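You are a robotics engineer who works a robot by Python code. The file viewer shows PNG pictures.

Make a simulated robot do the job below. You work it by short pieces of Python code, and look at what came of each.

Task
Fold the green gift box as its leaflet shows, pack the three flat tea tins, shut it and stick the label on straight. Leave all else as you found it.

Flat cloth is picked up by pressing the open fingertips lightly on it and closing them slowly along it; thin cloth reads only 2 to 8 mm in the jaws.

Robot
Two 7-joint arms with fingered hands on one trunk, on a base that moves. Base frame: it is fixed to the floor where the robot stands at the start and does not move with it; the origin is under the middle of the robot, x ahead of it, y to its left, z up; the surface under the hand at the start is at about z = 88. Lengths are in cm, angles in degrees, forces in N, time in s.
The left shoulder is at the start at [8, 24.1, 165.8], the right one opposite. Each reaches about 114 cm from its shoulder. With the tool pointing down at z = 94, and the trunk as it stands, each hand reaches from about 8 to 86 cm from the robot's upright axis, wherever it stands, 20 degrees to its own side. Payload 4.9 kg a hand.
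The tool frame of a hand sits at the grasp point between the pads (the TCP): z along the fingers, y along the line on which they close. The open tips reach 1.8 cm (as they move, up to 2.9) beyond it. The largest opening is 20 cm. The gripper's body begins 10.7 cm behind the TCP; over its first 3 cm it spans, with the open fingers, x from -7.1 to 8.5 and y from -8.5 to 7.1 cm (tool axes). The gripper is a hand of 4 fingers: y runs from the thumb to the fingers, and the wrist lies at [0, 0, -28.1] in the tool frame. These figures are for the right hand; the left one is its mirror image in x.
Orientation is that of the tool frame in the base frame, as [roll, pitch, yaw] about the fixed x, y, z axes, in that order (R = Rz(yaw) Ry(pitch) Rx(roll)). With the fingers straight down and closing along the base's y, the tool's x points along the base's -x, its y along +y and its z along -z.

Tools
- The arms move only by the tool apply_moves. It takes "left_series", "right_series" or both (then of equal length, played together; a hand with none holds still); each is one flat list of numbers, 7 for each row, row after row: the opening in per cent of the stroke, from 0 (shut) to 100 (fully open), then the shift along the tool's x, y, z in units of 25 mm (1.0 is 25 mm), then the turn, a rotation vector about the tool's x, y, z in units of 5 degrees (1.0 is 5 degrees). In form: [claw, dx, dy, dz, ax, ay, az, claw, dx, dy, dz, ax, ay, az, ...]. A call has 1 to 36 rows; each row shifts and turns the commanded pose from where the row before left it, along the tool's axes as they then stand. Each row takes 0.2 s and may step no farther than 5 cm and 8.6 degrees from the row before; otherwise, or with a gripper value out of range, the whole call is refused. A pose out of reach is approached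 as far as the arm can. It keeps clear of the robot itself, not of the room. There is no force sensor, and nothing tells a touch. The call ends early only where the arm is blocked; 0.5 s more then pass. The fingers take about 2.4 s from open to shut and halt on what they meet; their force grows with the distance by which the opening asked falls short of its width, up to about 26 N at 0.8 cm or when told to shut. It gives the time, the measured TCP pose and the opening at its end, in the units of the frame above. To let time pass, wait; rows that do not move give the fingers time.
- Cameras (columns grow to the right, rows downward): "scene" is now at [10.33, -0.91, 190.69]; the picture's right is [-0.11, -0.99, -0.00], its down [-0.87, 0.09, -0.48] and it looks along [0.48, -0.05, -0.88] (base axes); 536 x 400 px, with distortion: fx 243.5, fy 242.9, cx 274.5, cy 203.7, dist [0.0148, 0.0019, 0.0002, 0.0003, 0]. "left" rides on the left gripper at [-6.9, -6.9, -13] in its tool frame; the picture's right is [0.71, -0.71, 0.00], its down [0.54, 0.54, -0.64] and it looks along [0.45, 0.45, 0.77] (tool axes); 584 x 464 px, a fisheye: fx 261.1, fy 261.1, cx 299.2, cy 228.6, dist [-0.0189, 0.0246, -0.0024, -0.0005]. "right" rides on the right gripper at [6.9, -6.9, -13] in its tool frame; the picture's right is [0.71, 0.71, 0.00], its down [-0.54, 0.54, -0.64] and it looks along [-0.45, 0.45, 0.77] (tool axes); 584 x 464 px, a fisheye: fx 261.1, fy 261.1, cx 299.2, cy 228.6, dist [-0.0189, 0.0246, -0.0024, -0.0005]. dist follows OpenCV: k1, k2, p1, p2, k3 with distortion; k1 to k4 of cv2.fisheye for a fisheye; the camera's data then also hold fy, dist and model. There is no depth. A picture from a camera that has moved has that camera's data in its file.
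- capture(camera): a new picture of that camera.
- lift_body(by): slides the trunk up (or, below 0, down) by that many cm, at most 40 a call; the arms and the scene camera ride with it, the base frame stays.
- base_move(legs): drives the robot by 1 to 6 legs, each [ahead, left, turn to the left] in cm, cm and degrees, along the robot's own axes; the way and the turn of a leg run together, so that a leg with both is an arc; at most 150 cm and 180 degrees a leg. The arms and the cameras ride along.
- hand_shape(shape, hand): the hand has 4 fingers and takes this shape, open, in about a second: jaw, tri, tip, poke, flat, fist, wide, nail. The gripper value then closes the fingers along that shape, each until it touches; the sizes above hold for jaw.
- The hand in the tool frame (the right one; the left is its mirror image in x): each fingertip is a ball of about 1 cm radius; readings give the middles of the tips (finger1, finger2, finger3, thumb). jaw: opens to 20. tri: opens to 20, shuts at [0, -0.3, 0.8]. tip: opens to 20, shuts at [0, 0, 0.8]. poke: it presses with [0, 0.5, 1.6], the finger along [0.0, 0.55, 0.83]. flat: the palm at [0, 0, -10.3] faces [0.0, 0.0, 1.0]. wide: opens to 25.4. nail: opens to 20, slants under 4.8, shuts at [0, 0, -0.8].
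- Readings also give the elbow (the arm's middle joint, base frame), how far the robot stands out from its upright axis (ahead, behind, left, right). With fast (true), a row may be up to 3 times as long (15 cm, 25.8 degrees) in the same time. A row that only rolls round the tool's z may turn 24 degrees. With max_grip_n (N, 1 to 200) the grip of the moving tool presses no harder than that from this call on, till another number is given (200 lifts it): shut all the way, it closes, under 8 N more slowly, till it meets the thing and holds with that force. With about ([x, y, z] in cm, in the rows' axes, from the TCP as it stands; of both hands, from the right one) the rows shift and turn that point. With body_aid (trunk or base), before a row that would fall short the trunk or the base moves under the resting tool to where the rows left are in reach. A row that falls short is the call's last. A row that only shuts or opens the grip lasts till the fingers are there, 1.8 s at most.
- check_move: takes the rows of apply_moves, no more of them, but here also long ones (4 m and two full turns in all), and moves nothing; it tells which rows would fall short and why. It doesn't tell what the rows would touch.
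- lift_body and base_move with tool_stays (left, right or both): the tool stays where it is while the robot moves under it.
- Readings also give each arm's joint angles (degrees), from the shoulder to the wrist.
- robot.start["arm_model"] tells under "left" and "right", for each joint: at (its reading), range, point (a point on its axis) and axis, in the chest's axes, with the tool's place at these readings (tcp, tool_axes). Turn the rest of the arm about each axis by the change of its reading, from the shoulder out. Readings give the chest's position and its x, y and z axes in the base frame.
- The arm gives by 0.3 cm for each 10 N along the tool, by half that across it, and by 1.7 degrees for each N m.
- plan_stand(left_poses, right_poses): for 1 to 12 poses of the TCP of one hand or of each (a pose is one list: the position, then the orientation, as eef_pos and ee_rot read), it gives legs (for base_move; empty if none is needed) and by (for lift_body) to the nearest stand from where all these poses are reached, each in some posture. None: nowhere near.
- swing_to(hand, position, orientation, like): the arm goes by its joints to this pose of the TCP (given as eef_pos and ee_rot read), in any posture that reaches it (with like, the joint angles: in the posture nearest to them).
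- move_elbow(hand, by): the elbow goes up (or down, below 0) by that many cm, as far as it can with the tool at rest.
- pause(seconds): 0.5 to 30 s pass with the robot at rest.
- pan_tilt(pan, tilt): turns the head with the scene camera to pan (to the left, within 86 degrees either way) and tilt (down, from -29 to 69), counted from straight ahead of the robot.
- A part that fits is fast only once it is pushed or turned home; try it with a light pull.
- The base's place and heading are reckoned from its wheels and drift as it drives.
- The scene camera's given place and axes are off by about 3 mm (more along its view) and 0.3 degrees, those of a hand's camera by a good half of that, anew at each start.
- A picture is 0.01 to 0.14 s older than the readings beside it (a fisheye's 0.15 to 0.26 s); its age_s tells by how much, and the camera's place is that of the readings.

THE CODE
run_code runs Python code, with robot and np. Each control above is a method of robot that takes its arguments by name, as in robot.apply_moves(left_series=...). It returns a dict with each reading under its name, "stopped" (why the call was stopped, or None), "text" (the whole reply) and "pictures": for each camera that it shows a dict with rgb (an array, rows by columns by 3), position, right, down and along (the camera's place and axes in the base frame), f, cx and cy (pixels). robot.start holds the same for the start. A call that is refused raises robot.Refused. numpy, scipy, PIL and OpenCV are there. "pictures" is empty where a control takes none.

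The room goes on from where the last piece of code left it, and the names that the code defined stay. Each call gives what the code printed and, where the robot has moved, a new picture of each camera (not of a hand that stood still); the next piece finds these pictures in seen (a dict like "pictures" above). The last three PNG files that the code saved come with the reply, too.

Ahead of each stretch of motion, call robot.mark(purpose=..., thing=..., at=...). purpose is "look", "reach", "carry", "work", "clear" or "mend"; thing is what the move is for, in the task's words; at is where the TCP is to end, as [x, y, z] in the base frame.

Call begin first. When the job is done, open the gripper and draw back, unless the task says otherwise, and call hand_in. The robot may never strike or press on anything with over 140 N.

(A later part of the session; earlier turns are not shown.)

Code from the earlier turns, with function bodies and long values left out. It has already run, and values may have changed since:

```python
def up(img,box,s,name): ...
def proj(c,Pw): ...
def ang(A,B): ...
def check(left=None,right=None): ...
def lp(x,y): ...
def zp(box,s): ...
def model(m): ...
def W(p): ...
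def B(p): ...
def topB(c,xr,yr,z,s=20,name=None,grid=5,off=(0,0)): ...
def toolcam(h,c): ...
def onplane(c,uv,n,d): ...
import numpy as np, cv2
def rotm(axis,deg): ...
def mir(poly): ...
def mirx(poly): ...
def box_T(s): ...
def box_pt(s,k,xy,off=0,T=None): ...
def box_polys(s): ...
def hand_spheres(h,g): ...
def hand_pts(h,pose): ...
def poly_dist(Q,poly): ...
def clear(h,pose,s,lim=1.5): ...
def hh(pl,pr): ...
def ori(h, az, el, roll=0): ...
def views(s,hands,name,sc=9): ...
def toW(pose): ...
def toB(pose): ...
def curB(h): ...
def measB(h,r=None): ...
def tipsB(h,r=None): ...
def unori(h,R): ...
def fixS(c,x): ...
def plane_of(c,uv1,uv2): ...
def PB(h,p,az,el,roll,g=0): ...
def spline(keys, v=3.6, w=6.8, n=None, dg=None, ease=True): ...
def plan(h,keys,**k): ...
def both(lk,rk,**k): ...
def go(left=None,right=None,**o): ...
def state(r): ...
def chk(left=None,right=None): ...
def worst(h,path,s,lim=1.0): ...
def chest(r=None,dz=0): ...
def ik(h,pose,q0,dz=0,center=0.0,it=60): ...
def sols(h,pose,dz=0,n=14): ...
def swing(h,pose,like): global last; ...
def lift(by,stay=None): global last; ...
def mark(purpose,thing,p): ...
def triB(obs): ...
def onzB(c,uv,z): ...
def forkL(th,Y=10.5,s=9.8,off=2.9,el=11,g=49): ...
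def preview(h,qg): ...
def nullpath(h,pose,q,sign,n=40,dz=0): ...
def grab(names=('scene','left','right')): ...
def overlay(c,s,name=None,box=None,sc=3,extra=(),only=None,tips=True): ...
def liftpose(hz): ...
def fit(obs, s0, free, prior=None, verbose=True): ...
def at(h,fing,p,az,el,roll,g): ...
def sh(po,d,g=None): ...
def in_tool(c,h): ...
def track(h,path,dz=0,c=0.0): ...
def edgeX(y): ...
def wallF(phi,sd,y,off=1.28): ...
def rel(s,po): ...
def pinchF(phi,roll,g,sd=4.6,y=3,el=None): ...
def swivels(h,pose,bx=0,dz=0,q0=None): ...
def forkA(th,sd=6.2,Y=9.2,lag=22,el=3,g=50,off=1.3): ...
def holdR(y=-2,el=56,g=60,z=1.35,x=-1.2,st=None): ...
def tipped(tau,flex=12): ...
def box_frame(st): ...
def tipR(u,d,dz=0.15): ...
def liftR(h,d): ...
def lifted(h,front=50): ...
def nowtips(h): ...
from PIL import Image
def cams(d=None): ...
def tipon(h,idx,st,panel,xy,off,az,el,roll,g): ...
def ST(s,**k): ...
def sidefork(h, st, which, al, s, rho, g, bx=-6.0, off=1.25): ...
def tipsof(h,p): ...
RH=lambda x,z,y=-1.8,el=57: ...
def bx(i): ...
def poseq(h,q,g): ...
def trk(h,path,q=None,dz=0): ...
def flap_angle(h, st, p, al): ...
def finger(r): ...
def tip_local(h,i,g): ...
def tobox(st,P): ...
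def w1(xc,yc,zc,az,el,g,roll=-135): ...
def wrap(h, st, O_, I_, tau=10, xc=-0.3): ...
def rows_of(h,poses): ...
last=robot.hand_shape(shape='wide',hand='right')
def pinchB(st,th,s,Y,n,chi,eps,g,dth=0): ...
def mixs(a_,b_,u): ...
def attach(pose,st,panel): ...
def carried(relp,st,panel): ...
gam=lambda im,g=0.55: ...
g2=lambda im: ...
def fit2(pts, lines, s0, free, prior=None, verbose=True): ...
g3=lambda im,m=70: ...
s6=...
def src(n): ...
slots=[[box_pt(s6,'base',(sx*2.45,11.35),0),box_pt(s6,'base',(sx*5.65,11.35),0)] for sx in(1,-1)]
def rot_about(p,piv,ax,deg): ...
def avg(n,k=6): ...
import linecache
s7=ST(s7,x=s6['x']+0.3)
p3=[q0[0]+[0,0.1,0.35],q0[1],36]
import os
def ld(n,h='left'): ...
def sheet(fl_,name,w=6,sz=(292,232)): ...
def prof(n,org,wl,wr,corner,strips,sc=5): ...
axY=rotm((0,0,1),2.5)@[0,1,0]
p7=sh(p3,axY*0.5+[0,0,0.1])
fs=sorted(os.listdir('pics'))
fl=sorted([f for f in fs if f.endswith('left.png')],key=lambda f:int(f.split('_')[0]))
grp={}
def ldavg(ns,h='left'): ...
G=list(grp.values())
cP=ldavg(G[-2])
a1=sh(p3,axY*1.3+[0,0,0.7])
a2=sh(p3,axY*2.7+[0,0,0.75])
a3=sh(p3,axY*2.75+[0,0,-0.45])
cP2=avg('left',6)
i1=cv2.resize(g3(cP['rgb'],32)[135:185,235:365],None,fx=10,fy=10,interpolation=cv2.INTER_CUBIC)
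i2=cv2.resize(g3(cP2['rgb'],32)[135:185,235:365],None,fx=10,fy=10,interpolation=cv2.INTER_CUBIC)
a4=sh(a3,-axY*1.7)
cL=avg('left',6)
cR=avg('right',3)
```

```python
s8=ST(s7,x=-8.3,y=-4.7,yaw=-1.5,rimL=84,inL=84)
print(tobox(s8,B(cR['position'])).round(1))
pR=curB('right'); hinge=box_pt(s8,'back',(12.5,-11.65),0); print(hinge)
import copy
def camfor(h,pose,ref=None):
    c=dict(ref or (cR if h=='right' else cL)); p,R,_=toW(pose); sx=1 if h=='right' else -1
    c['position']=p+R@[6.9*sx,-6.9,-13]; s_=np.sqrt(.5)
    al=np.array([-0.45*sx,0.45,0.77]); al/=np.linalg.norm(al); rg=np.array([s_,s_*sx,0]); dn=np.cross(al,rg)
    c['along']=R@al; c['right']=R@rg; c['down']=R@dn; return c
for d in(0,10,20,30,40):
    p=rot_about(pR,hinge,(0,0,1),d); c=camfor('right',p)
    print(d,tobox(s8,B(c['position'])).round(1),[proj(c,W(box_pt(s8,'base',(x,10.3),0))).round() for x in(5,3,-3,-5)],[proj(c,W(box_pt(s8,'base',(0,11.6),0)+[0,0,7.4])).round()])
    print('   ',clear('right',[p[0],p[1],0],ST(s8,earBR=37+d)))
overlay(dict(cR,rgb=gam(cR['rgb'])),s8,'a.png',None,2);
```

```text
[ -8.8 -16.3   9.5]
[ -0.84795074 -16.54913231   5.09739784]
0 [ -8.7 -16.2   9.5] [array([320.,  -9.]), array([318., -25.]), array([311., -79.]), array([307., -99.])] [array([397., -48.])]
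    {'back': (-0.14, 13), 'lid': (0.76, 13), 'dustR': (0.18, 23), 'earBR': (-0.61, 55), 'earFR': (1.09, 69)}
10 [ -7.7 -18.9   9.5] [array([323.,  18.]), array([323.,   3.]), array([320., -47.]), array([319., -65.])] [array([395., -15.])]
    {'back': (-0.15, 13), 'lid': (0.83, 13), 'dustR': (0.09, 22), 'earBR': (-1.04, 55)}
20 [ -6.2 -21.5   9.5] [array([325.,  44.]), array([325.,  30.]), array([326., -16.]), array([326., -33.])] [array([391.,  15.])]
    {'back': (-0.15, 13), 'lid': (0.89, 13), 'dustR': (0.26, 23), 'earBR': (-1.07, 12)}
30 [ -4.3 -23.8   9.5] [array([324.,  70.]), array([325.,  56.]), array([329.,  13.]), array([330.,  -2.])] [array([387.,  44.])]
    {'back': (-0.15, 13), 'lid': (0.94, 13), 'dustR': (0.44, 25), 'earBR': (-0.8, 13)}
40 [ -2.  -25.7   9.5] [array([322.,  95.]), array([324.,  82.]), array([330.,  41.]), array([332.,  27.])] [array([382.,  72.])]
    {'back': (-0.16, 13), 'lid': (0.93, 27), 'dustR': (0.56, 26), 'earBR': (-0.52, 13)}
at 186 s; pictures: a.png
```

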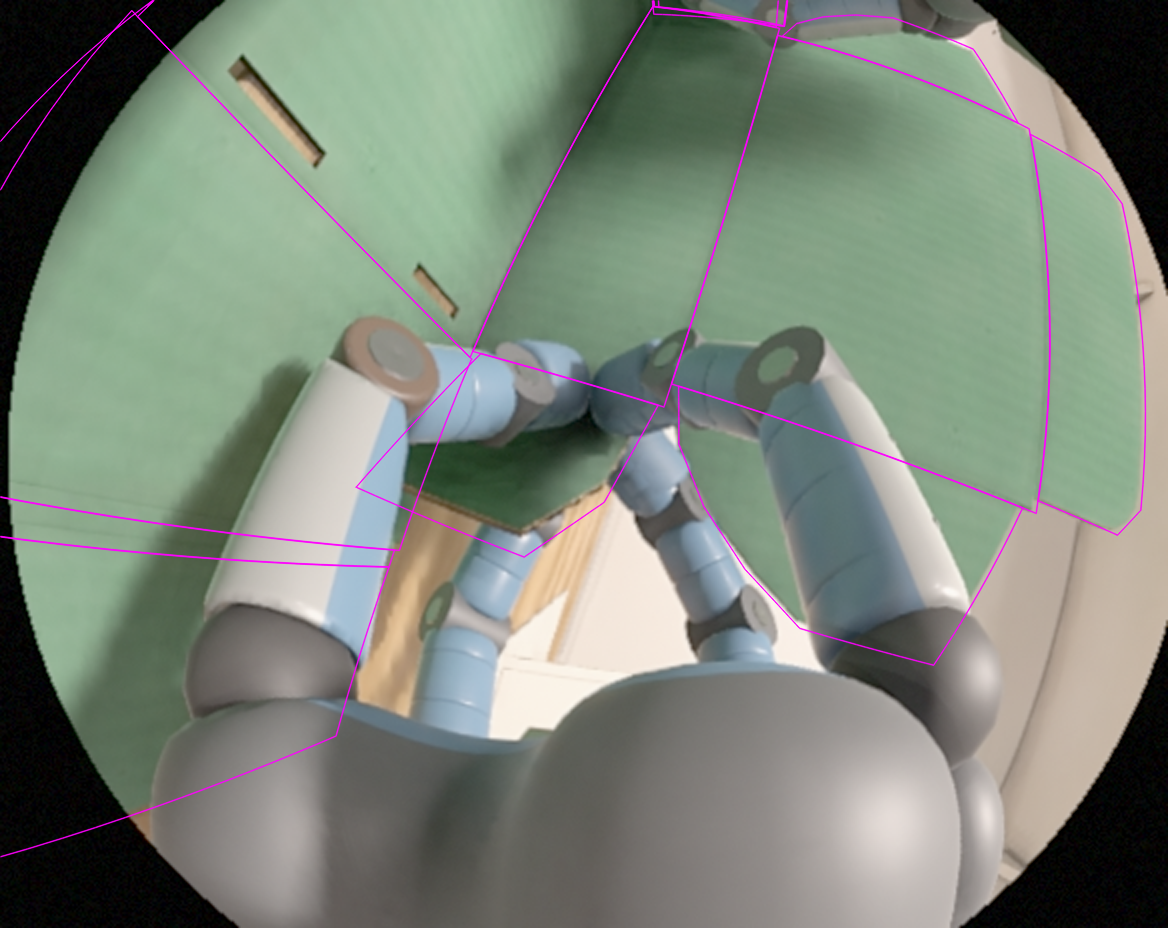

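```python
def front_fit(c,name=None):
    im=c['rgb'].astype(float); out=[]
    # crease lines: darkest column per row ; top edge: transition dark green -> bright
    def dark(y,x0,x1):
        r=cv2.GaussianBlur(im[...,1],(0,0),1.0)[y-1:y+2,x0:x1].mean(0); d=np.convolve(r,[1,0,-2,0,1],'same'); d[:3]=-9; d[-3:]=-9; i=d.argmax(); return (x0+i,y)
    def edge(y):
        r=im[y-1:y+2,480:560,0].mean(0); i=np.argmax(r>45); return (480+i-0.5,y)
    L=[]
    for y in(20,50,80,110,128): L.append((c,np.array(dark(y,405,455)),'base',(-7.5,-11),(-7.5,13),0))
    for y in(20,50,80,105): L.append((c,np.array(dark(y,155,205)),'base',(7.5,-11),(7.5,13),0))
    for y in(85,100,115,130,145): L.append((c,np.array(edge(y)),'front',(-15,0),(-15,13),0.0))
    s=fit2([],L,ST(s8,front=83),['x','yaw','front'],verbose=False)
    if name: overlay(dict(c,rgb=gam(c['rgb'])),s,name,None,2,only=['base','front','back','earFL'])
    return {k:round(float(s[k]),1) for k in('x','yaw','front')}
for ns in G+[None]:
    if ns is not None and len(ns)<5: continue
    c=ldavg(ns) if ns else cP2
    print(ns and ns[0],front_fit(c))
print('now',front_fit(cL,'a.png'))
c=ld(214,'right')
c=ld(211); up(gam(c['rgb'],0.8),(230,0,450,140),6,'b.png')
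```

```text
292 {'x': -8.6, 'yaw': 2.1, 'front': 85.4}
316 {'x': -8.6, 'yaw': 7.9, 'front': 81.4}
329 {'x': -8.8, 'yaw': 4.2, 'front': 84.8}
339 {'x': -8.2, 'yaw': 0.7, 'front': 85.7}
356 {'x': -8.7, 'yaw': 4.0, 'front': 85.4}
375 {'x': -8.8, 'yaw': 2.9, 'front': 86.7}
402 {'x': -8.5, 'yaw': 0.6, 'front': 86.3}
413 {'x': -8.2, 'yaw': 0.1, 'front': 86.5}
None {'x': -7.8, 'yaw': -1.4, 'front': 85.8}
now {'x': -7.9, 'yaw': -1.7, 'front': 86.2}
at 186 s; pictures: a.png, b.png
```

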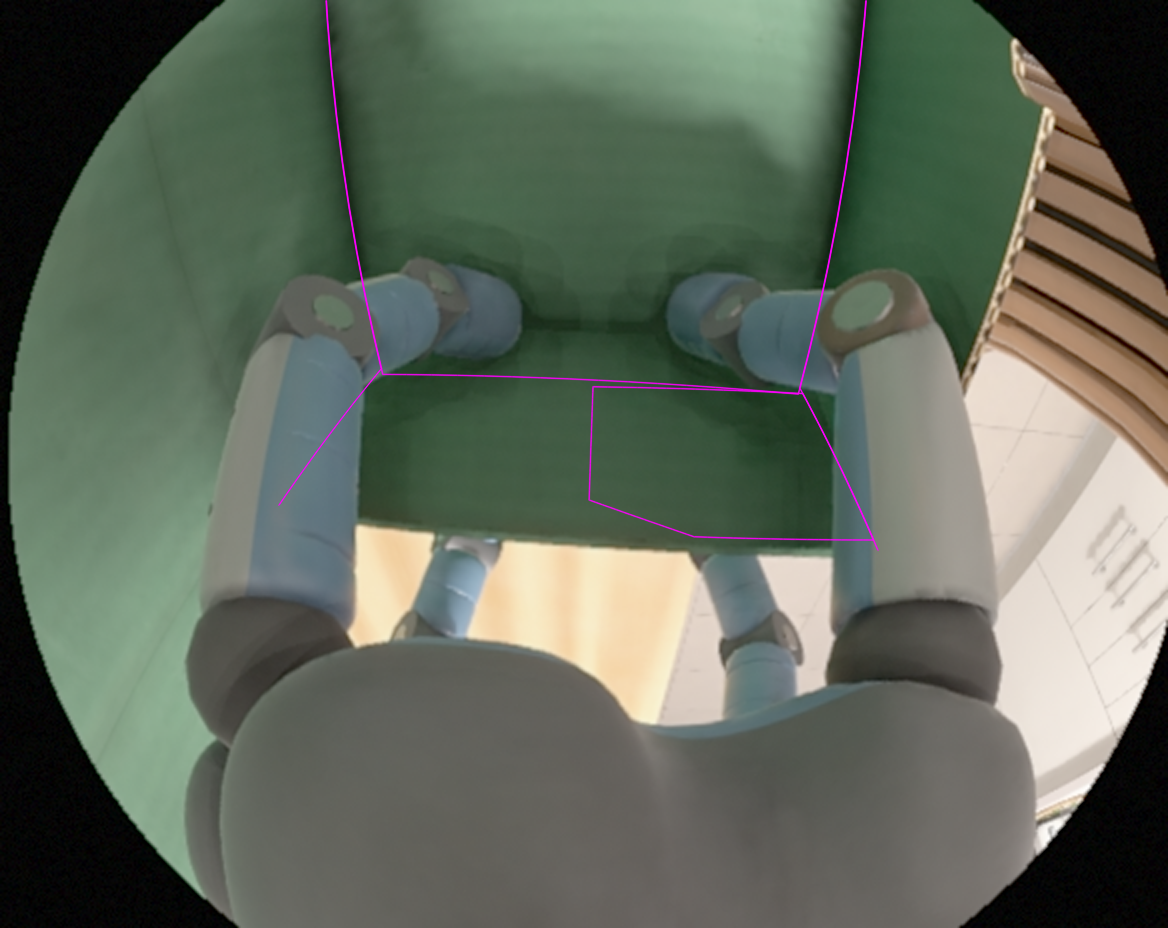

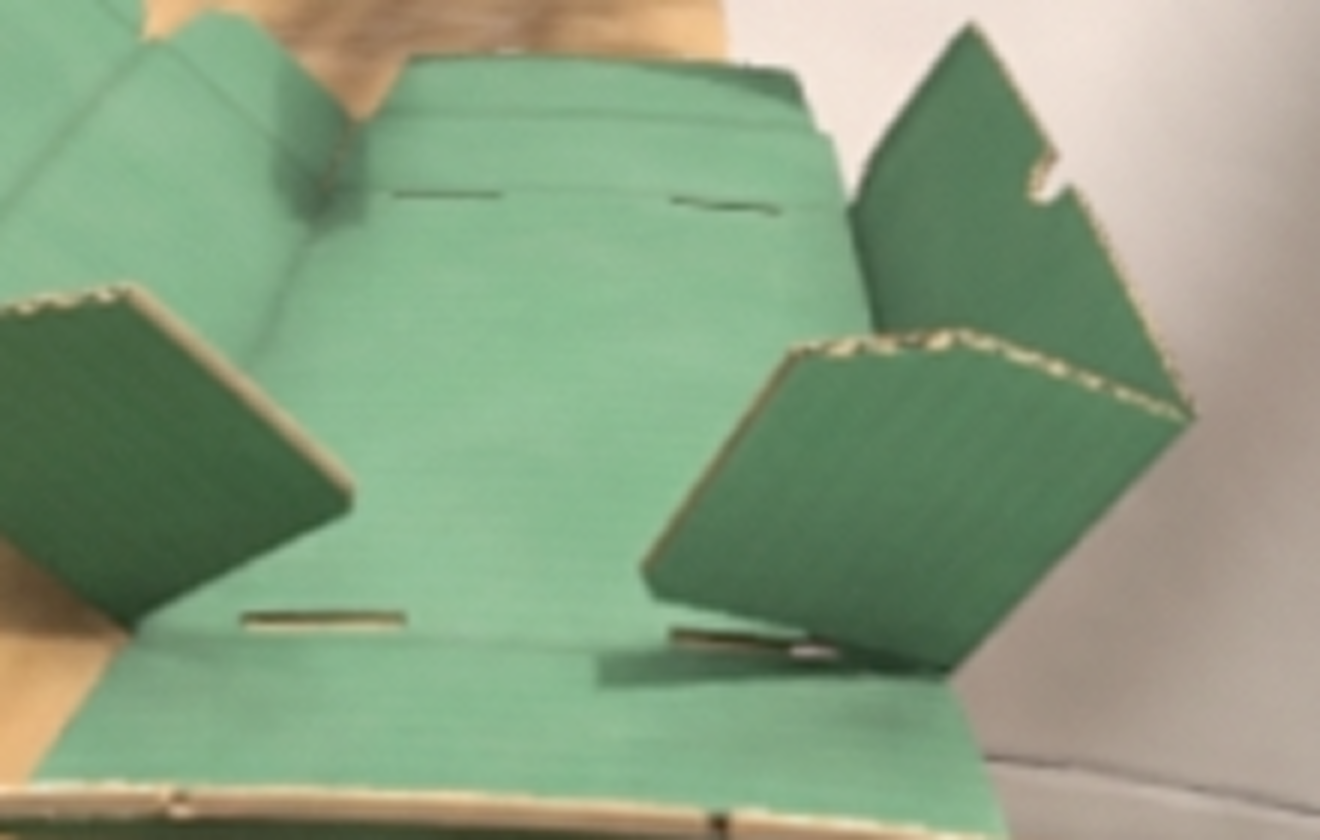

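```python
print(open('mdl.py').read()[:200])
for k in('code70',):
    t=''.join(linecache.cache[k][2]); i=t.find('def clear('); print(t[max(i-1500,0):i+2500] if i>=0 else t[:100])
s8=ST(s7,x=-7.95,y=-4.5,yaw=-1.5,rimL=84,inL=84,front=86,back=87,earBR=25)
print(tobox(s8,tipsB('left')).round(2)); print(tobox(s8,tipsB('right')).round(2))
```

```text
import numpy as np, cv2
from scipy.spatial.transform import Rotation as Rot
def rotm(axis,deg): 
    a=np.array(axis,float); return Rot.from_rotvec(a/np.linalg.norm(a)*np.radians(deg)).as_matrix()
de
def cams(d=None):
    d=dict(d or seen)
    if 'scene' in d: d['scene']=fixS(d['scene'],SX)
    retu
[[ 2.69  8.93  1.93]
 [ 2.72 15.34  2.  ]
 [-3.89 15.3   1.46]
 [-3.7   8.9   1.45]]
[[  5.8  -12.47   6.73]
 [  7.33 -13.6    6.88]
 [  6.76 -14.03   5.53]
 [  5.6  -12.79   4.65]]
at 186 s; pictures: none, as the robot has not moved
```

```python
s8c=ST(s8,rimL=90,inL=90)
def two(h,st,Bp,Ap,az=0):
    # front inner tip at Bp, back inner tip at Ap (box frame, |Y|); hand leans toward the front
    sg=1 if h=='left' else -1; Bp=np.array(Bp,float)*[1,sg,1]; Ap=np.array(Ap,float)*[1,sg,1]
    d=Ap-Bp; q=np.linalg.norm(d); u=d/q; g=(q/np.sqrt(2)-1)*10
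    out=np.array([np.sin(np.radians(az))*0,sg*np.cos(np.radians(az)),np.sin(np.radians(az))]); out-=u*(out@u); out/=np.linalg.norm(out)
    t0,t3=tip_local(h,0,g),tip_local(h,3,g); ul=(t0-t3)/q; ol=-(t0+t3)*[1,1,0]; ol/=np.linalg.norm(ol)
    R=np.stack([u,out,np.cross(u,out)],1)@np.stack([ul,ol,np.cross(ul,ol)],1).T
    return rel(st,[Bp-R@t3,R,g])
print(tobox(s8,tipsof('left',two('left',s8,(-3.5,8.9,1.5),(3,8.9,2))).round(2)), unori('left',two('left',s8,(-3.5,8.9,1.5),(3,8.9,2))[1]))
for Bp,Ap in(((-1.6,10.25,4.3),(4.3,11.35,8.6)),((-1.2,10.25,3.8),(4.8,11.35,8.6)),((-2.0,10.25,4.8),(3.8,11.35,8.6))):
    p=two('left',s8,Bp,Ap); print(round(p[2]),unori('left',p[1]),tobox(s8,tipsof('left',p)).round(1).tolist(),clear('left',p,s8c)); track('left',[p])
pT=two('left',s8,(-1.6,10.25,4.3),(4.3,11.35,8.6))
for az,el,x,y in((60,50,-1,-6),(70,50,-1,-6),(70,55,-1,-7),(80,50,-0.8,-6),(60,58,-0.5,-7)):
    p=rel(s8,at('right',(2,3),[x,y,1.35],az,el,-90,26)); print(az,el,clear('right',p,s8),hh(pT,p),hh(curB('left'),p)); track('right',[p])
```

```text
[[ 2.99801248  8.90152915  2.        ]
 [ 2.99728052 15.42374499  2.        ]
 [-3.50494218 15.42353657  1.5       ]
 [-3.50421022  8.90132073  1.5       ]] [-1.5 85.6 90. ]
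42 [-1.5 53.9 81.4] [[4.3, 11.3, 8.6], [3.4, 18.7, 8.0], [-2.5, 17.6, 3.7], [-1.6, 10.2, 4.3]] {'front': (0.28, 47), 'earBL': (0.31, 41), 'earFL': (0.32, 55), 'sideL': (0.02, 41), 'rimL': (-0.13, 41), 'inL': (-0.12, 41)}
track left end q [-45.  -9.  15. 106. -17. -67.  86.] elbow [-59.  32.  28.] min margin 41 max err 0.0
45 [-1.5 51.3 81.9] [[4.8, 11.3, 8.6], [3.9, 19.0, 7.9], [-2.1, 17.9, 3.1], [-1.2, 10.2, 3.8]] {'front': (0.33, 46), 'earBL': (0.31, 41), 'earFL': (0.32, 55), 'sideL': (0.02, 41), 'rimL': (-0.13, 41), 'inL': (-0.12, 41)}
track left end q [-45.  -9.  14. 105. -18. -63.  88.] elbow [-59.  32.  28.] min margin 42 max err 0.0
40 [-1.5 56.8 81. ] [[3.8, 11.4, 8.6], [2.9, 18.3, 8.0], [-2.9, 17.2, 4.2], [-2.0, 10.2, 4.8]] {'front': (0.52, 47), 'earBL': (0.31, 41), 'earFL': (0.32, 55), 'sideL': (0.02, 41), 'rimL': (-0.13, 41), 'inL': (-0.12, 41)}
track left end q [-45.  -8.  15. 106. -15. -70.  85.] elbow [-58.  31.  28.] min margin 41 max err 0.0
60 50 {'base': (0.07, 41), 'front': (-0.94, 47), 'earFR': (0.17, 43), 'table': (0.35, 41)} 7.5 4.4
track right end q [-22.  -6.  26.  97.  39. -75. -23.] elbow [-59. -21.  28.] min margin 40 max err 0.0
70 50 {'base': (0.07, 41), 'front': (-0.99, 47), 'earFR': (-0.93, 44), 'table': (0.35, 41)} 7.6 5.1
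track right end q [-21.  -2.  28.  93.  40. -83. -34.] elbow [-56. -20.  28.] min margin 32 max err 0.0
70 55 {'base': (0.07, 41), 'front': (-0.86, 47), 'earFR': (-0.73, 45), 'table': (0.35, 41)} 8.2 5.2
track right end q [-21.  -1.  27.  94.  34. -85. -31.] elbow [-56. -20.  28.] min margin 30 max err 0.0
80 50 {'base': (0.07, 41), 'front': (-0.06, 47), 'earFR': (0.09, 46), 'table': (0.35, 41)} 7.9 5.7
track right end q [-19.   3.  29.  89.  39. -91. -44.] elbow [-53. -19.  28.] min margin 24 max err 0.0
60 58 {'base': (0.07, 41), 'front': (-0.77, 45), 'lid': (1.43, 19), 'earFR': (0.34, 44), 'sideR': (1.48, 37), 'table': (0.35, 41)} 7.8 4.1
track right end q [-23.  -3.  25.  97.  30. -80. -19.] elbow [-57. -20.  28.] min margin 35 max err 0.0
at 186 s; pictures: none, as the robot has not moved
```

```python
out=[]
for az in(60,70,80):
  for el in(48,56):
    for x in(0,0.7,1.4):
      for y in(-4.5,-6.5):
        for g in(18,26):
            p=rel(s8,at('right',(2,3),[x,y,1.35],az,el,-90,g)); c_=clear('right',p,s8,3); c_.pop('base'); c_.pop('table',0)
            k=min(c_,key=lambda k:c_[k][0]); out.append((c_[k][0],k,az,el,x,y,g,hh(curB('left'),p)))
for o in sorted(out,reverse=True)[:10]: print(o)
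hR=rel(s8,at('right',(2,3),[1.0,-6,1.35],72,52,-90,24))
pR=curB('right'); k1=[pR[0]+[0,0,0.35],pR[1],20]
k2=[pR[0]-pR[1][:,2]*3.5+[0,0,3.0],rotm((0,0,1),3)@pR[1],22]
k3=rel(s8,at('right',(2,3),[1.0,-12,8.5],64,36,-92,24)); k4=sh(hR,(0,-0.8,3))
pth=spline([k1,k2,k3,k4,hR],v=3.2)
print(len(pth),worst('right',pth,ST(s8,earBR=30),1.2),min(hh(curB('left'),p) for p in pth)); track('right',pth)
print(clear('right',hR,s8,2))
```

```text
(1.53, 'lid', 80, 48, 0.7, -4.5, 18, 5.2)
(1.29, 'dustR', 80, 56, 0.7, -4.5, 18, 4.2)
(1.29, 'dustR', 80, 56, 0.7, -6.5, 18, 5.7)
(1.26, 'front', 80, 56, 0, -4.5, 18, 4.4)
(1.26, 'front', 80, 56, 0, -6.5, 18, 5.9)
(1.25, 'earBR', 80, 48, 0.7, -6.5, 18, 6.6)
(1.13, 'front', 80, 48, 0, -4.5, 18, 5.5)
(1.13, 'front', 80, 48, 0, -6.5, 18, 6.8)
(1.07, 'front', 70, 56, 0.7, -4.5, 18, 3.6)
(1.07, 'front', 70, 56, 0.7, -6.5, 18, 5.1)
10 {'dustR': (-1.07, 27, 0), 'earBR': (0.5, 41, 2), 'lid': (0.59, 19, 9), 'base': (0.07, 41, 9), 'back': (1.15, 22, 9), 'table': (0.35, 41, 9)} 3.5
track right end q [-20.   2.  28.  90.  36. -85. -36.] elbow [-53. -19.  28.] min margin 25 max err 0.0
{'base': (0.07, 41), 'front': (1.28, 47), 'back': (1.15, 22), 'lid': (0.59, 19), 'earBR': (1.8, 33), 'earFR': (1.34, 44), 'table': (0.35, 41)}
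at 186 s; pictures: none, as the robot has not moved
```

```python
hR=rel(s8,at('right',(2,3),[0.5,-6,1.35],77,52,-90,19))
k1=[pR[0]+[0,0,0.1],pR[1],9]
k2=[pR[0]-pR[1][:,2]*3.5+[-0.3,0.2,0.9],rotm((0,0,1),2)@pR[1],12]
k3=rel(s8,at('right',(2,3),[0.3,-14.5,8.2],60,30,-93,17)); k4=rel(s8,at('right',(2,3),[0.3,-8,5],74,47,-90,19))
pth=[k1,k1]+spline([k1,k2,k3,k4,sh(hR,(0,0,0.5))],v=3.2)
pth+=[sh(hR,(0,0,-0.1)),sh(hR,(0,0,-0.45))]
print(len(pth),worst('right',pth[:-2],ST(s8,earBR=33),1.2),min(hh(curB('left'),p) for p in pth)); track('right',pth)
a5=sh(a4,(0,0,-0.4))
chk(right=pth)
mark('reach','base of the green gift box (hold it down)',pth[-1][0])
r=go(left=[a5]*(len(pth)+2),right=[pR,pR]+pth)
C=grab(); print(tobox(s8,tipsB('left')).round(2)); print(tobox(s8,tipsB('right')).round(2))
overlay(dict(C['right'],rgb=gam(C['right']['rgb'])),s8,'a.png',None,2)
overlay(dict(C['left'],rgb=gam(C['left']['rgb'])),s8,'b.png',None,2);
```

```text
13 {'back': (0.41, 27, 0), 'lid': (0.95, 13, 0), 'dustR': (-0.19, 23, 0), 'earBR': (-0.78, 41, 3), 'base': (0.57, 41, 10), 'table': (0.85, 41, 10)} 5.1
track right end q [-20.   3.  29.  88.  36. -88. -41.] elbow [-52. -19.  28.] min margin 23 max err 0.0
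every row is in reach
right fingertips at the last pose, as now bent (base frame): [[64.7, -10.5, 91.3], [66.4, -10.5, 91.3], [66.1, -11.7, 90.5], [64.3, -11.8, 89.8]]
t 189.2 stopped None chest z 160.79
left [-8.34  8.76  2.45] [ 7.4 86.1 99.3] gap 7.62 err [-0.08  1.42  0.25] 1.1 elbow [-49.  24.  29.] q [-39.0, 8.0, 19.0, 90.1, -4.4, -94.0, 63.9]
right [ -6.75 -12.02   4.  ] [ 70.6  49.  -92.9] gap 3.73 err [ 0.57 -2.59  1.21] 4.4 elbow [-53. -19.  28.] q [-17.2, 2.1, 29.7, 89.9, 39.6, -87.6, -42.4]
[[ 2.27 10.01  1.83]
 [ 2.49 17.16  1.74]
 [-3.92 18.64  1.27]
 [-3.99 10.07  1.48]]
[[ 0.55 -6.56  4.5 ]
 [ 3.08 -6.09  4.88]
 [ 2.45 -8.42  3.61]
 [ 0.06 -7.92  2.92]]
at 189 s; pictures: scene, right, left, a.png, b.png
```

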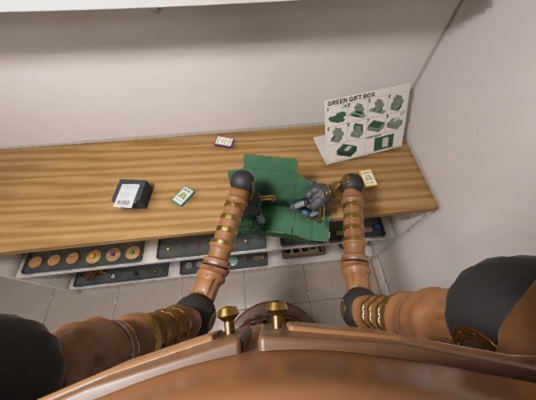

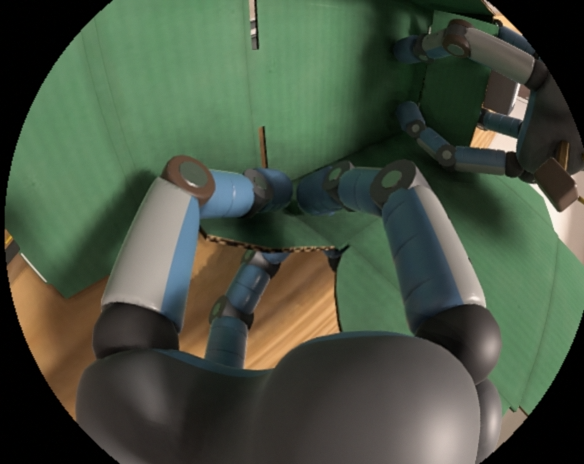

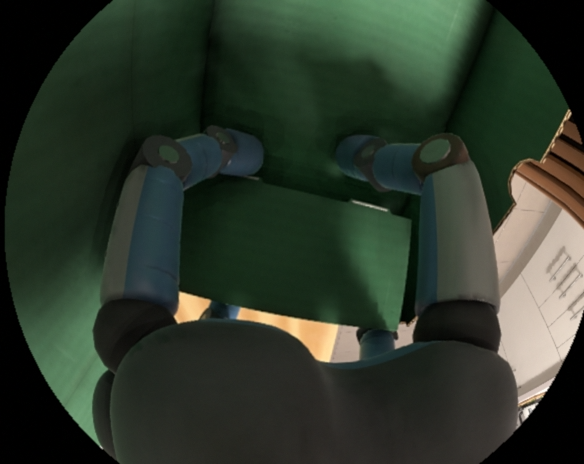

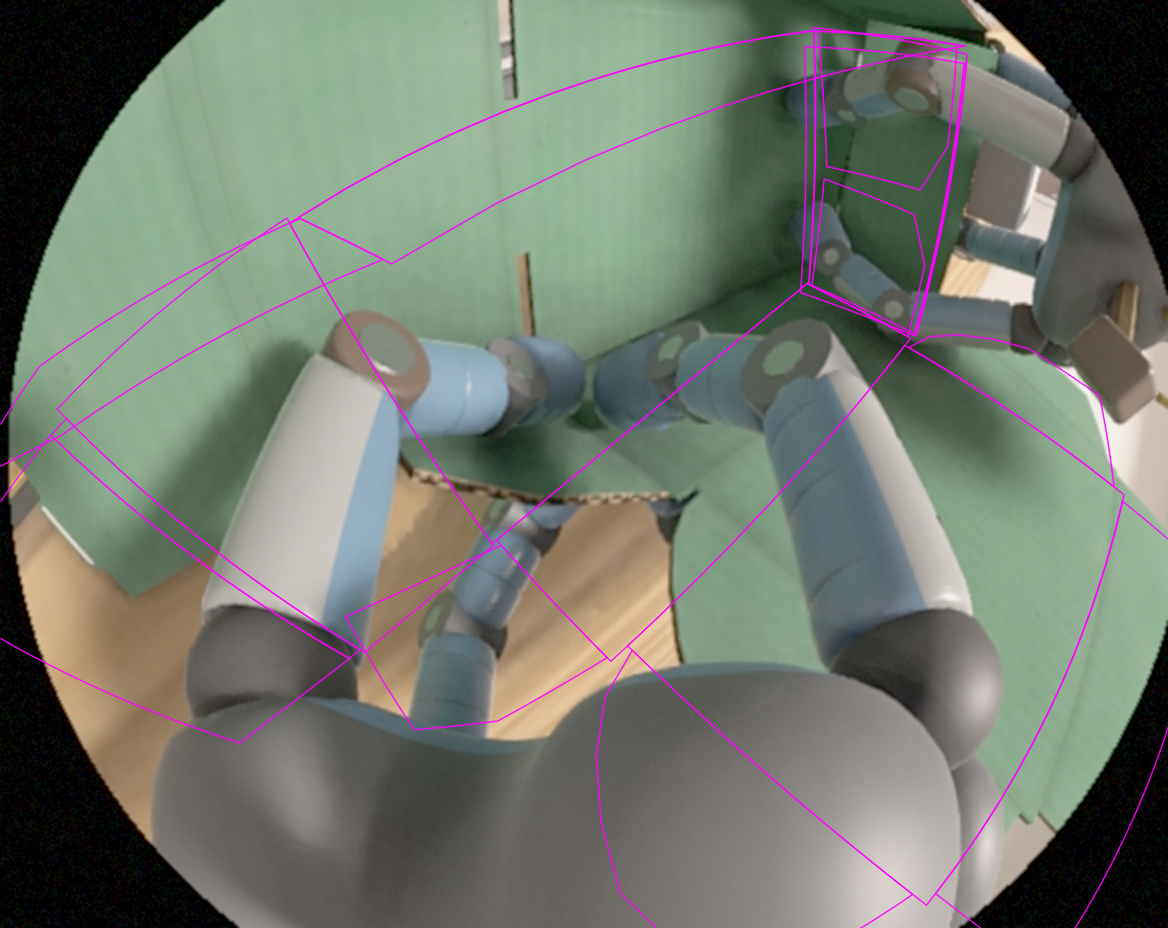

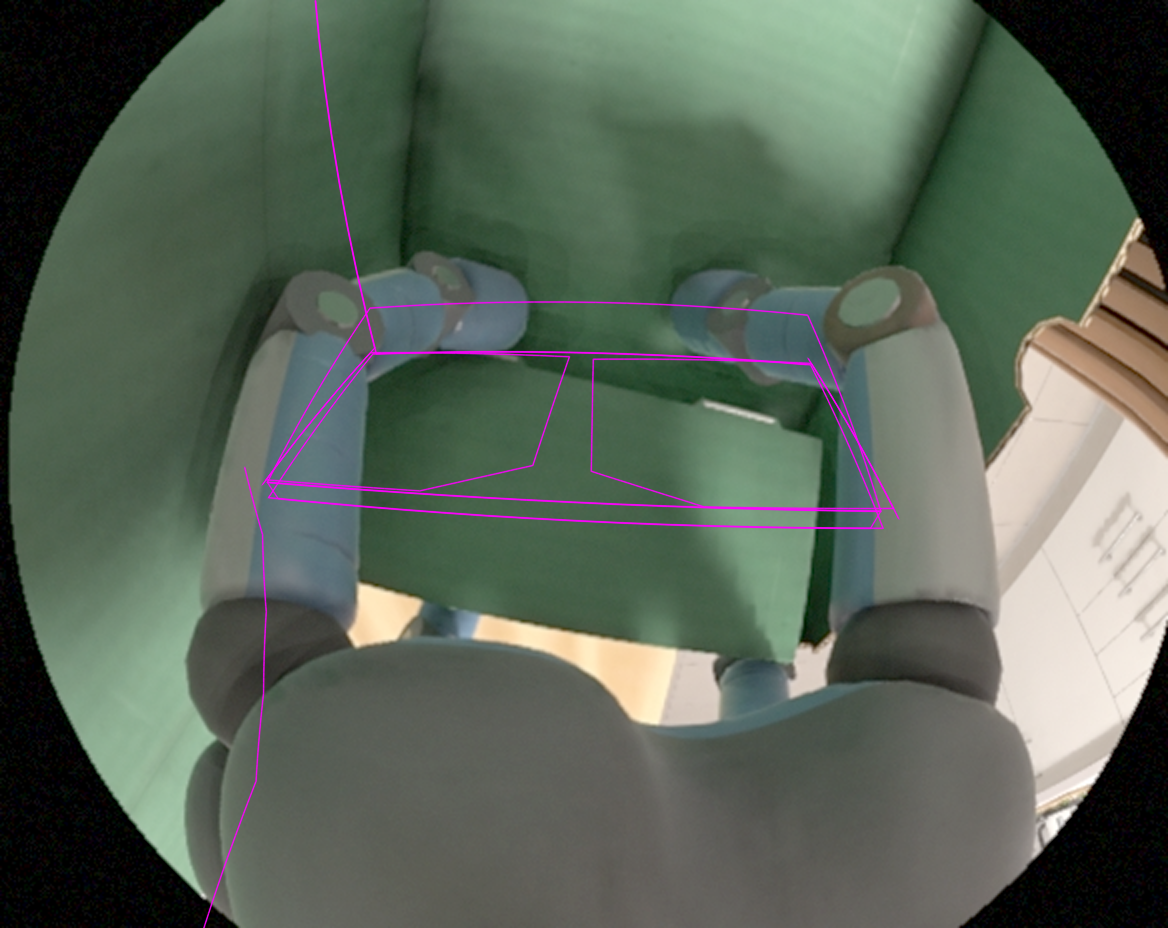

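```python
mR=measB('right'); cRp=curB('right'); mL=measB('left')
print(last['right_fingertips'],last['left_fingertips'])
e1=[mR[0]+[0.0,-1.9,0.35],mR[1],19]
mark('mend','green gift box (take the load off it)',e1[0])
r=go(right=spline([cRp,e1],n=4)+[e1])
C=grab(); print(last['right_fingertips'],last['left_fingertips'])
up(gam(C['right']['rgb']),(0,0,584,464),2,'a.png'); up(gam(C['left']['rgb']),(0,0,584,464),2,'b.png'); up(gam(C['scene']['rgb'],0.7),(210,135,380,265),7,'c.png')
```

```text
[[1.34, -0.14, 0.03], [0.45, 2.25, 0.54], [-1.42, 0.36, -0.08], [-0.05, -1.75, 0.27]] [[-4.38, -0.17, 0.79], [0.55, 5.0, 0.97], [6.12, 1.47, 1.02], [0.07, -4.59, 0.71]]
t 190.8 stopped None chest z 160.83
left [-8.23  8.15  2.51] [-31.3  86.7  60.7] gap 7.34 err [0.03 0.82 0.31] 2.3 elbow [-49.  23.  29.] q [-38.7, 8.6, 19.4, 89.7, -2.3, -94.4, 63.4]
right [ -6.8  -14.8    4.28] [ 69.7  47.5 -93.1] gap 3.59 err [-0.05 -0.88 -0.07] 1.7 elbow [-53. -20.  28.] q [-14.4, 2.4, 31.4, 89.5, 41.2, -89.5, -45.5]
[[1.51, -0.21, 0.05], [0.11, 1.1, -0.23], [-0.95, -0.31, -0.02], [0.02, -2.03, 0.42]] [[-4.82, 0.53, 0.78], [-1.03, 3.62, 0.46], [4.71, 0.03, 0.88], [0.01, -5.36, 0.9]]
at 191 s; pictures: scene, right, left, a.png, b.png, c.png
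```

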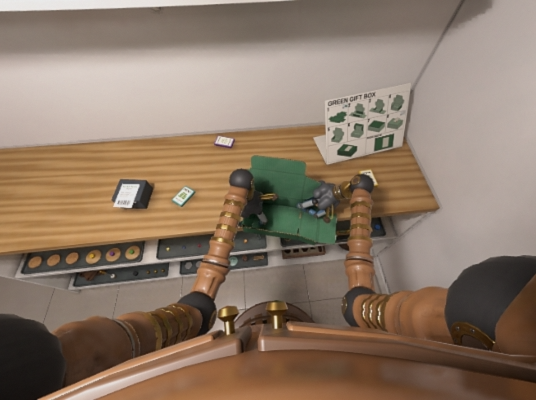

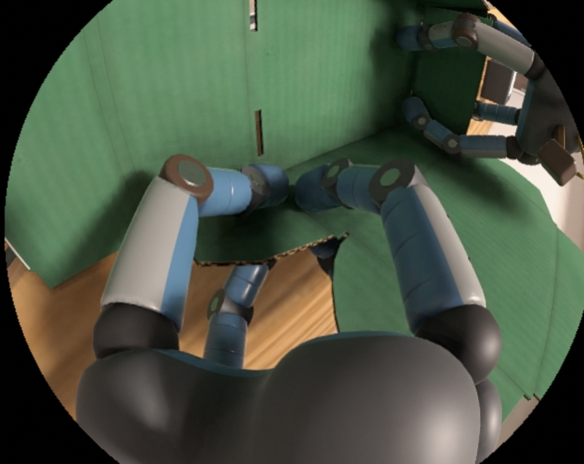

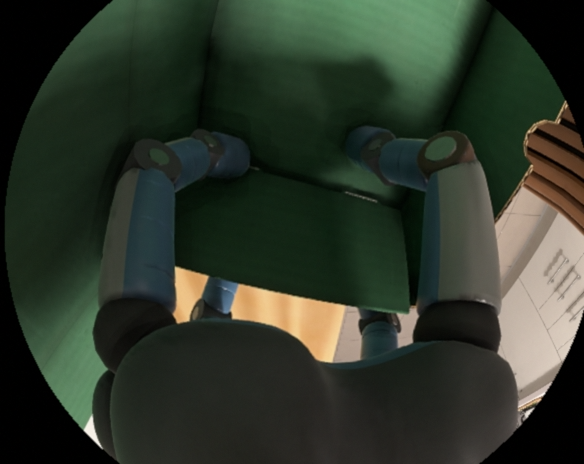

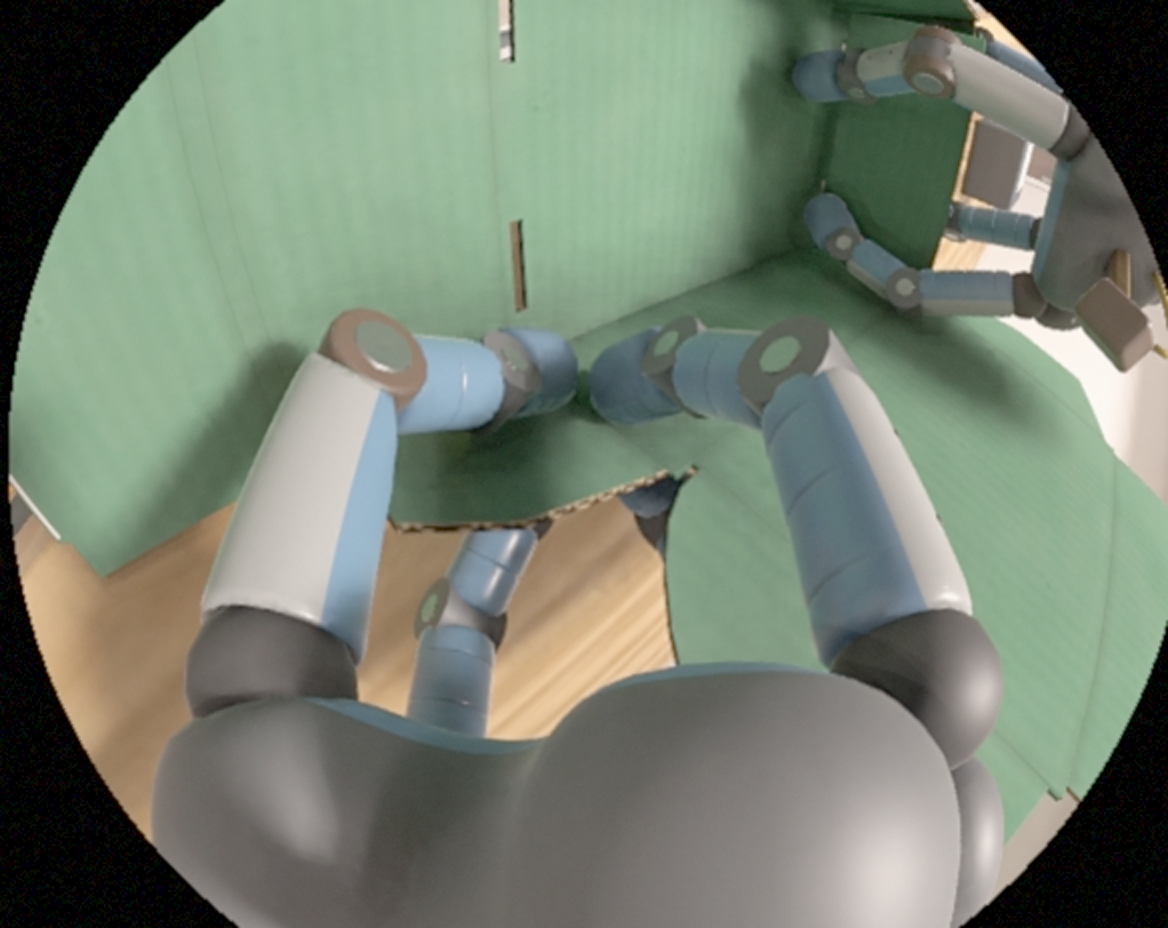

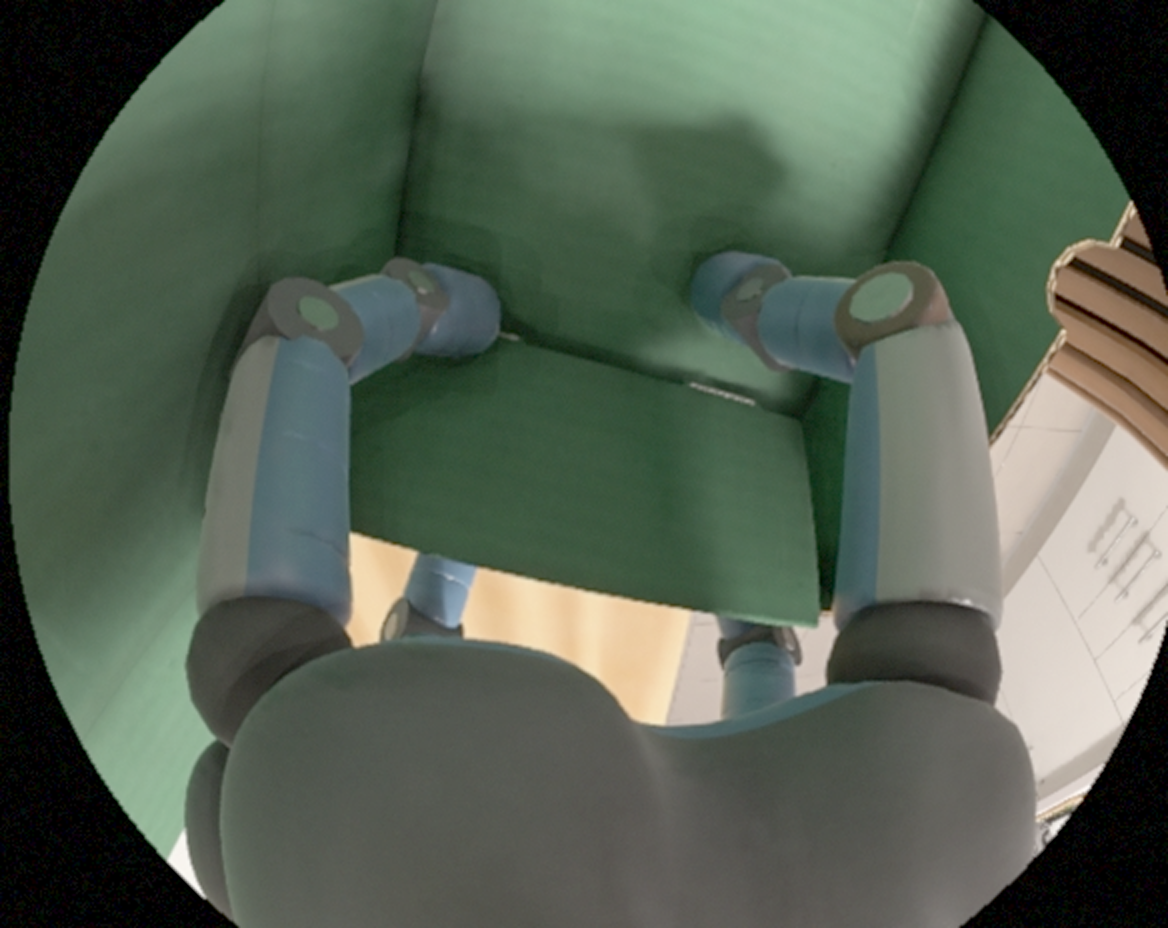

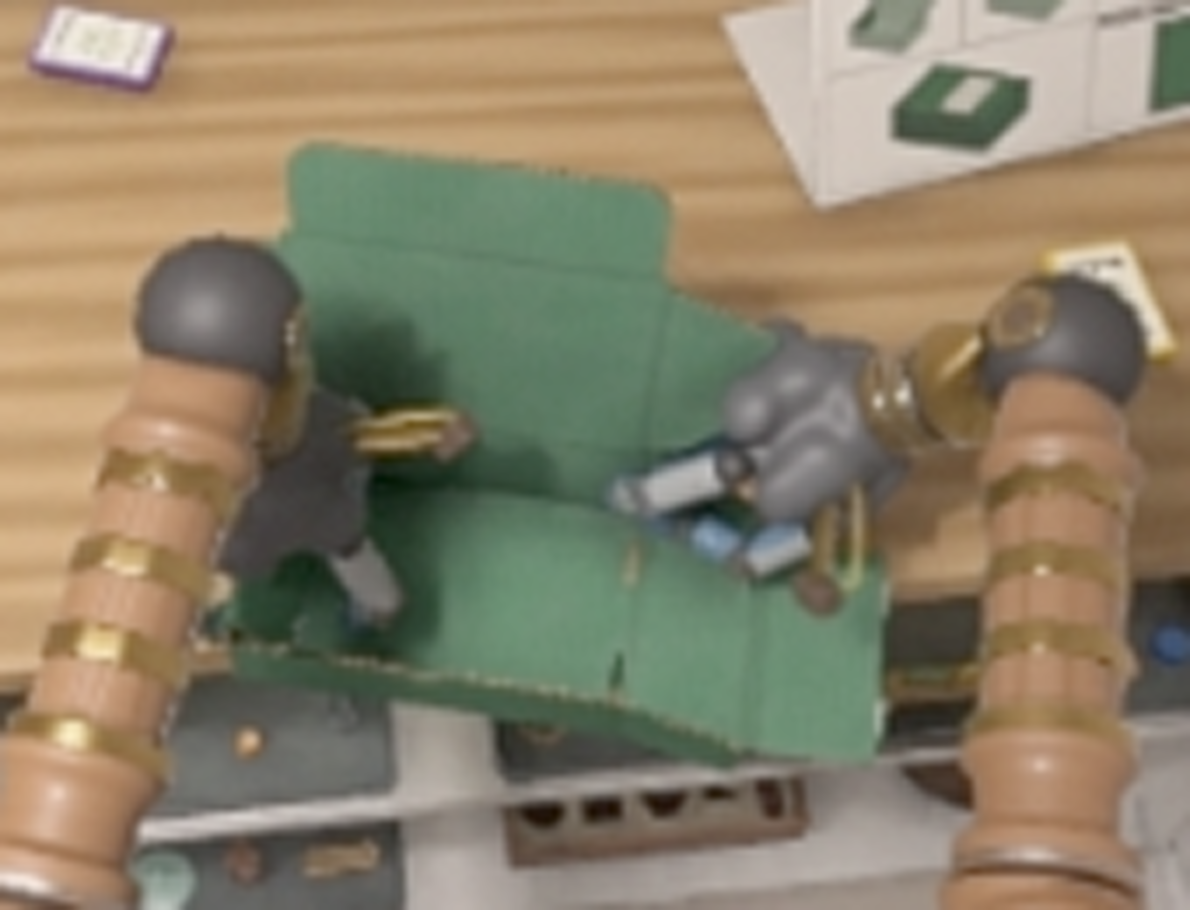

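```python
r_=robot.capture(camera='left'); print(r_['text'][:1200])
C=grab()
cl_,cr_,cs_=C['left'],C['right'],C['scene']
z2=zp((0,0),2); zs=zp((210,135),7)
pts=[(cr_,z2(516,221),'base',(2.45,-11.27)),(cr_,z2(521,309),'base',(5.6,-11.27)),(cr_,z2(507,61),'base',(-2.45,-11.27)),(cr_,z2(105,576),'inR',(7.03,-26.9)),
 (cr_,z2(1065,793),'lid',(29.85,-10.8)),(cr_,z2(695,467),'back',(14.85,-11.2)),
 (cl_,z2(801,418),'inL',(-7.03,27.05)),(cl_,z2(722,394),'inL',(-4.0,27.3)),(cl_,z2(820,626),'sideL',(-7.75,19.35)),
 (cs_,zs(872,762),'inR',(-7.03,-26.9)),(cs_,zs(668,287),'lid',(29.85,-10.8)),(cs_,zs(283,232),'lid',(29.85,10.8))]
lines=[(cl_,np.array(z2(*uv)),'base',(7.5,-11),(7.5,12)) for uv in((432,30),(412,130),(400,230))]+[(cl_,np.array(z2(*uv)),'base',(-7.5,-11),(-7.5,12)) for uv in((975,30),(935,140),(893,240))]+[(cr_,np.array(z2(*uv)),'base',(7.5,-12),(7.5,12)) for uv in((600,327),(700,283),(780,250))]
s9=fit2(pts,lines,ST(s8,x=-11,y=0,yaw=-17,rimL=80,inL=80,earBR=10,back=80),['x','y','yaw','z','roll','pitch','back','sideL','inL','lid','sideR'],prior={'z':0.5,'roll':2,'pitch':2,'lid':5,'sideR':2})
overlay(dict(cr_,rgb=gam(cr_['rgb'])),s9,'a.png',None,2); overlay(dict(cl_,rgb=gam(cl_['rgb'])),s9,'b.png',None,2)
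for h in('left','right'):
    m=measB(h); print(h,clear(h,[m[0],m[1],36 if h=='left' else 3],s9,1.0), tobox(s9,nowtips(h)).round(1).tolist())
print(hh([*measB('left')[:2],36],[*measB('right')[:2],3]))
```

```text
taken
{'x': -11.1, 'y': -1.5, 'yaw': -17.1, 'z': -0.0, 'roll': -0.4, 'pitch': -1.5, 'back': 87.8, 'sideL': 91.8, 'inL': 77.9, 'lid': -8.3, 'sideR': 1.0}
[0.5, -0.0, 1.4, 0.8, 0.6, 2.2, -0.4, 0.0, 0.1, 0.5, -3.6, -0.1, -1.0, 0.9, 0.8, -1.0, -0.1, -0.1, -0.8, 1.1, 0.1, 0.1, -0.8, 0.5, 3.5, 3.5, 2.1, 1.4, -0.3, -1.5, -0.5, -2.4, -4.2]
left {'base': (0.55, 13), 'back': (0.19, 33), 'lid': (0.09, 33), 'earFL': (-0.42, 13), 'sideL': (-0.62, 13), 'inL': (0.04, 41), 'table': (0.45, 13)} [[4.5, 7.4, 1.5], [2.8, 12.0, 1.7], [-3.9, 11.7, 0.8], [-2.4, 4.7, 0.7]]
right {'back': (-0.63, 55), 'lid': (0.9, 9), 'dustR': (-1.21, 57), 'earBR': (-0.63, 55)} [[6.5, -10.0, 4.8], [8.5, -10.1, 5.1], [8.2, -11.3, 3.7], [6.3, -11.5, 3.1]]
11.5
at 191 s; pictures: scene, a.png, b.png
```

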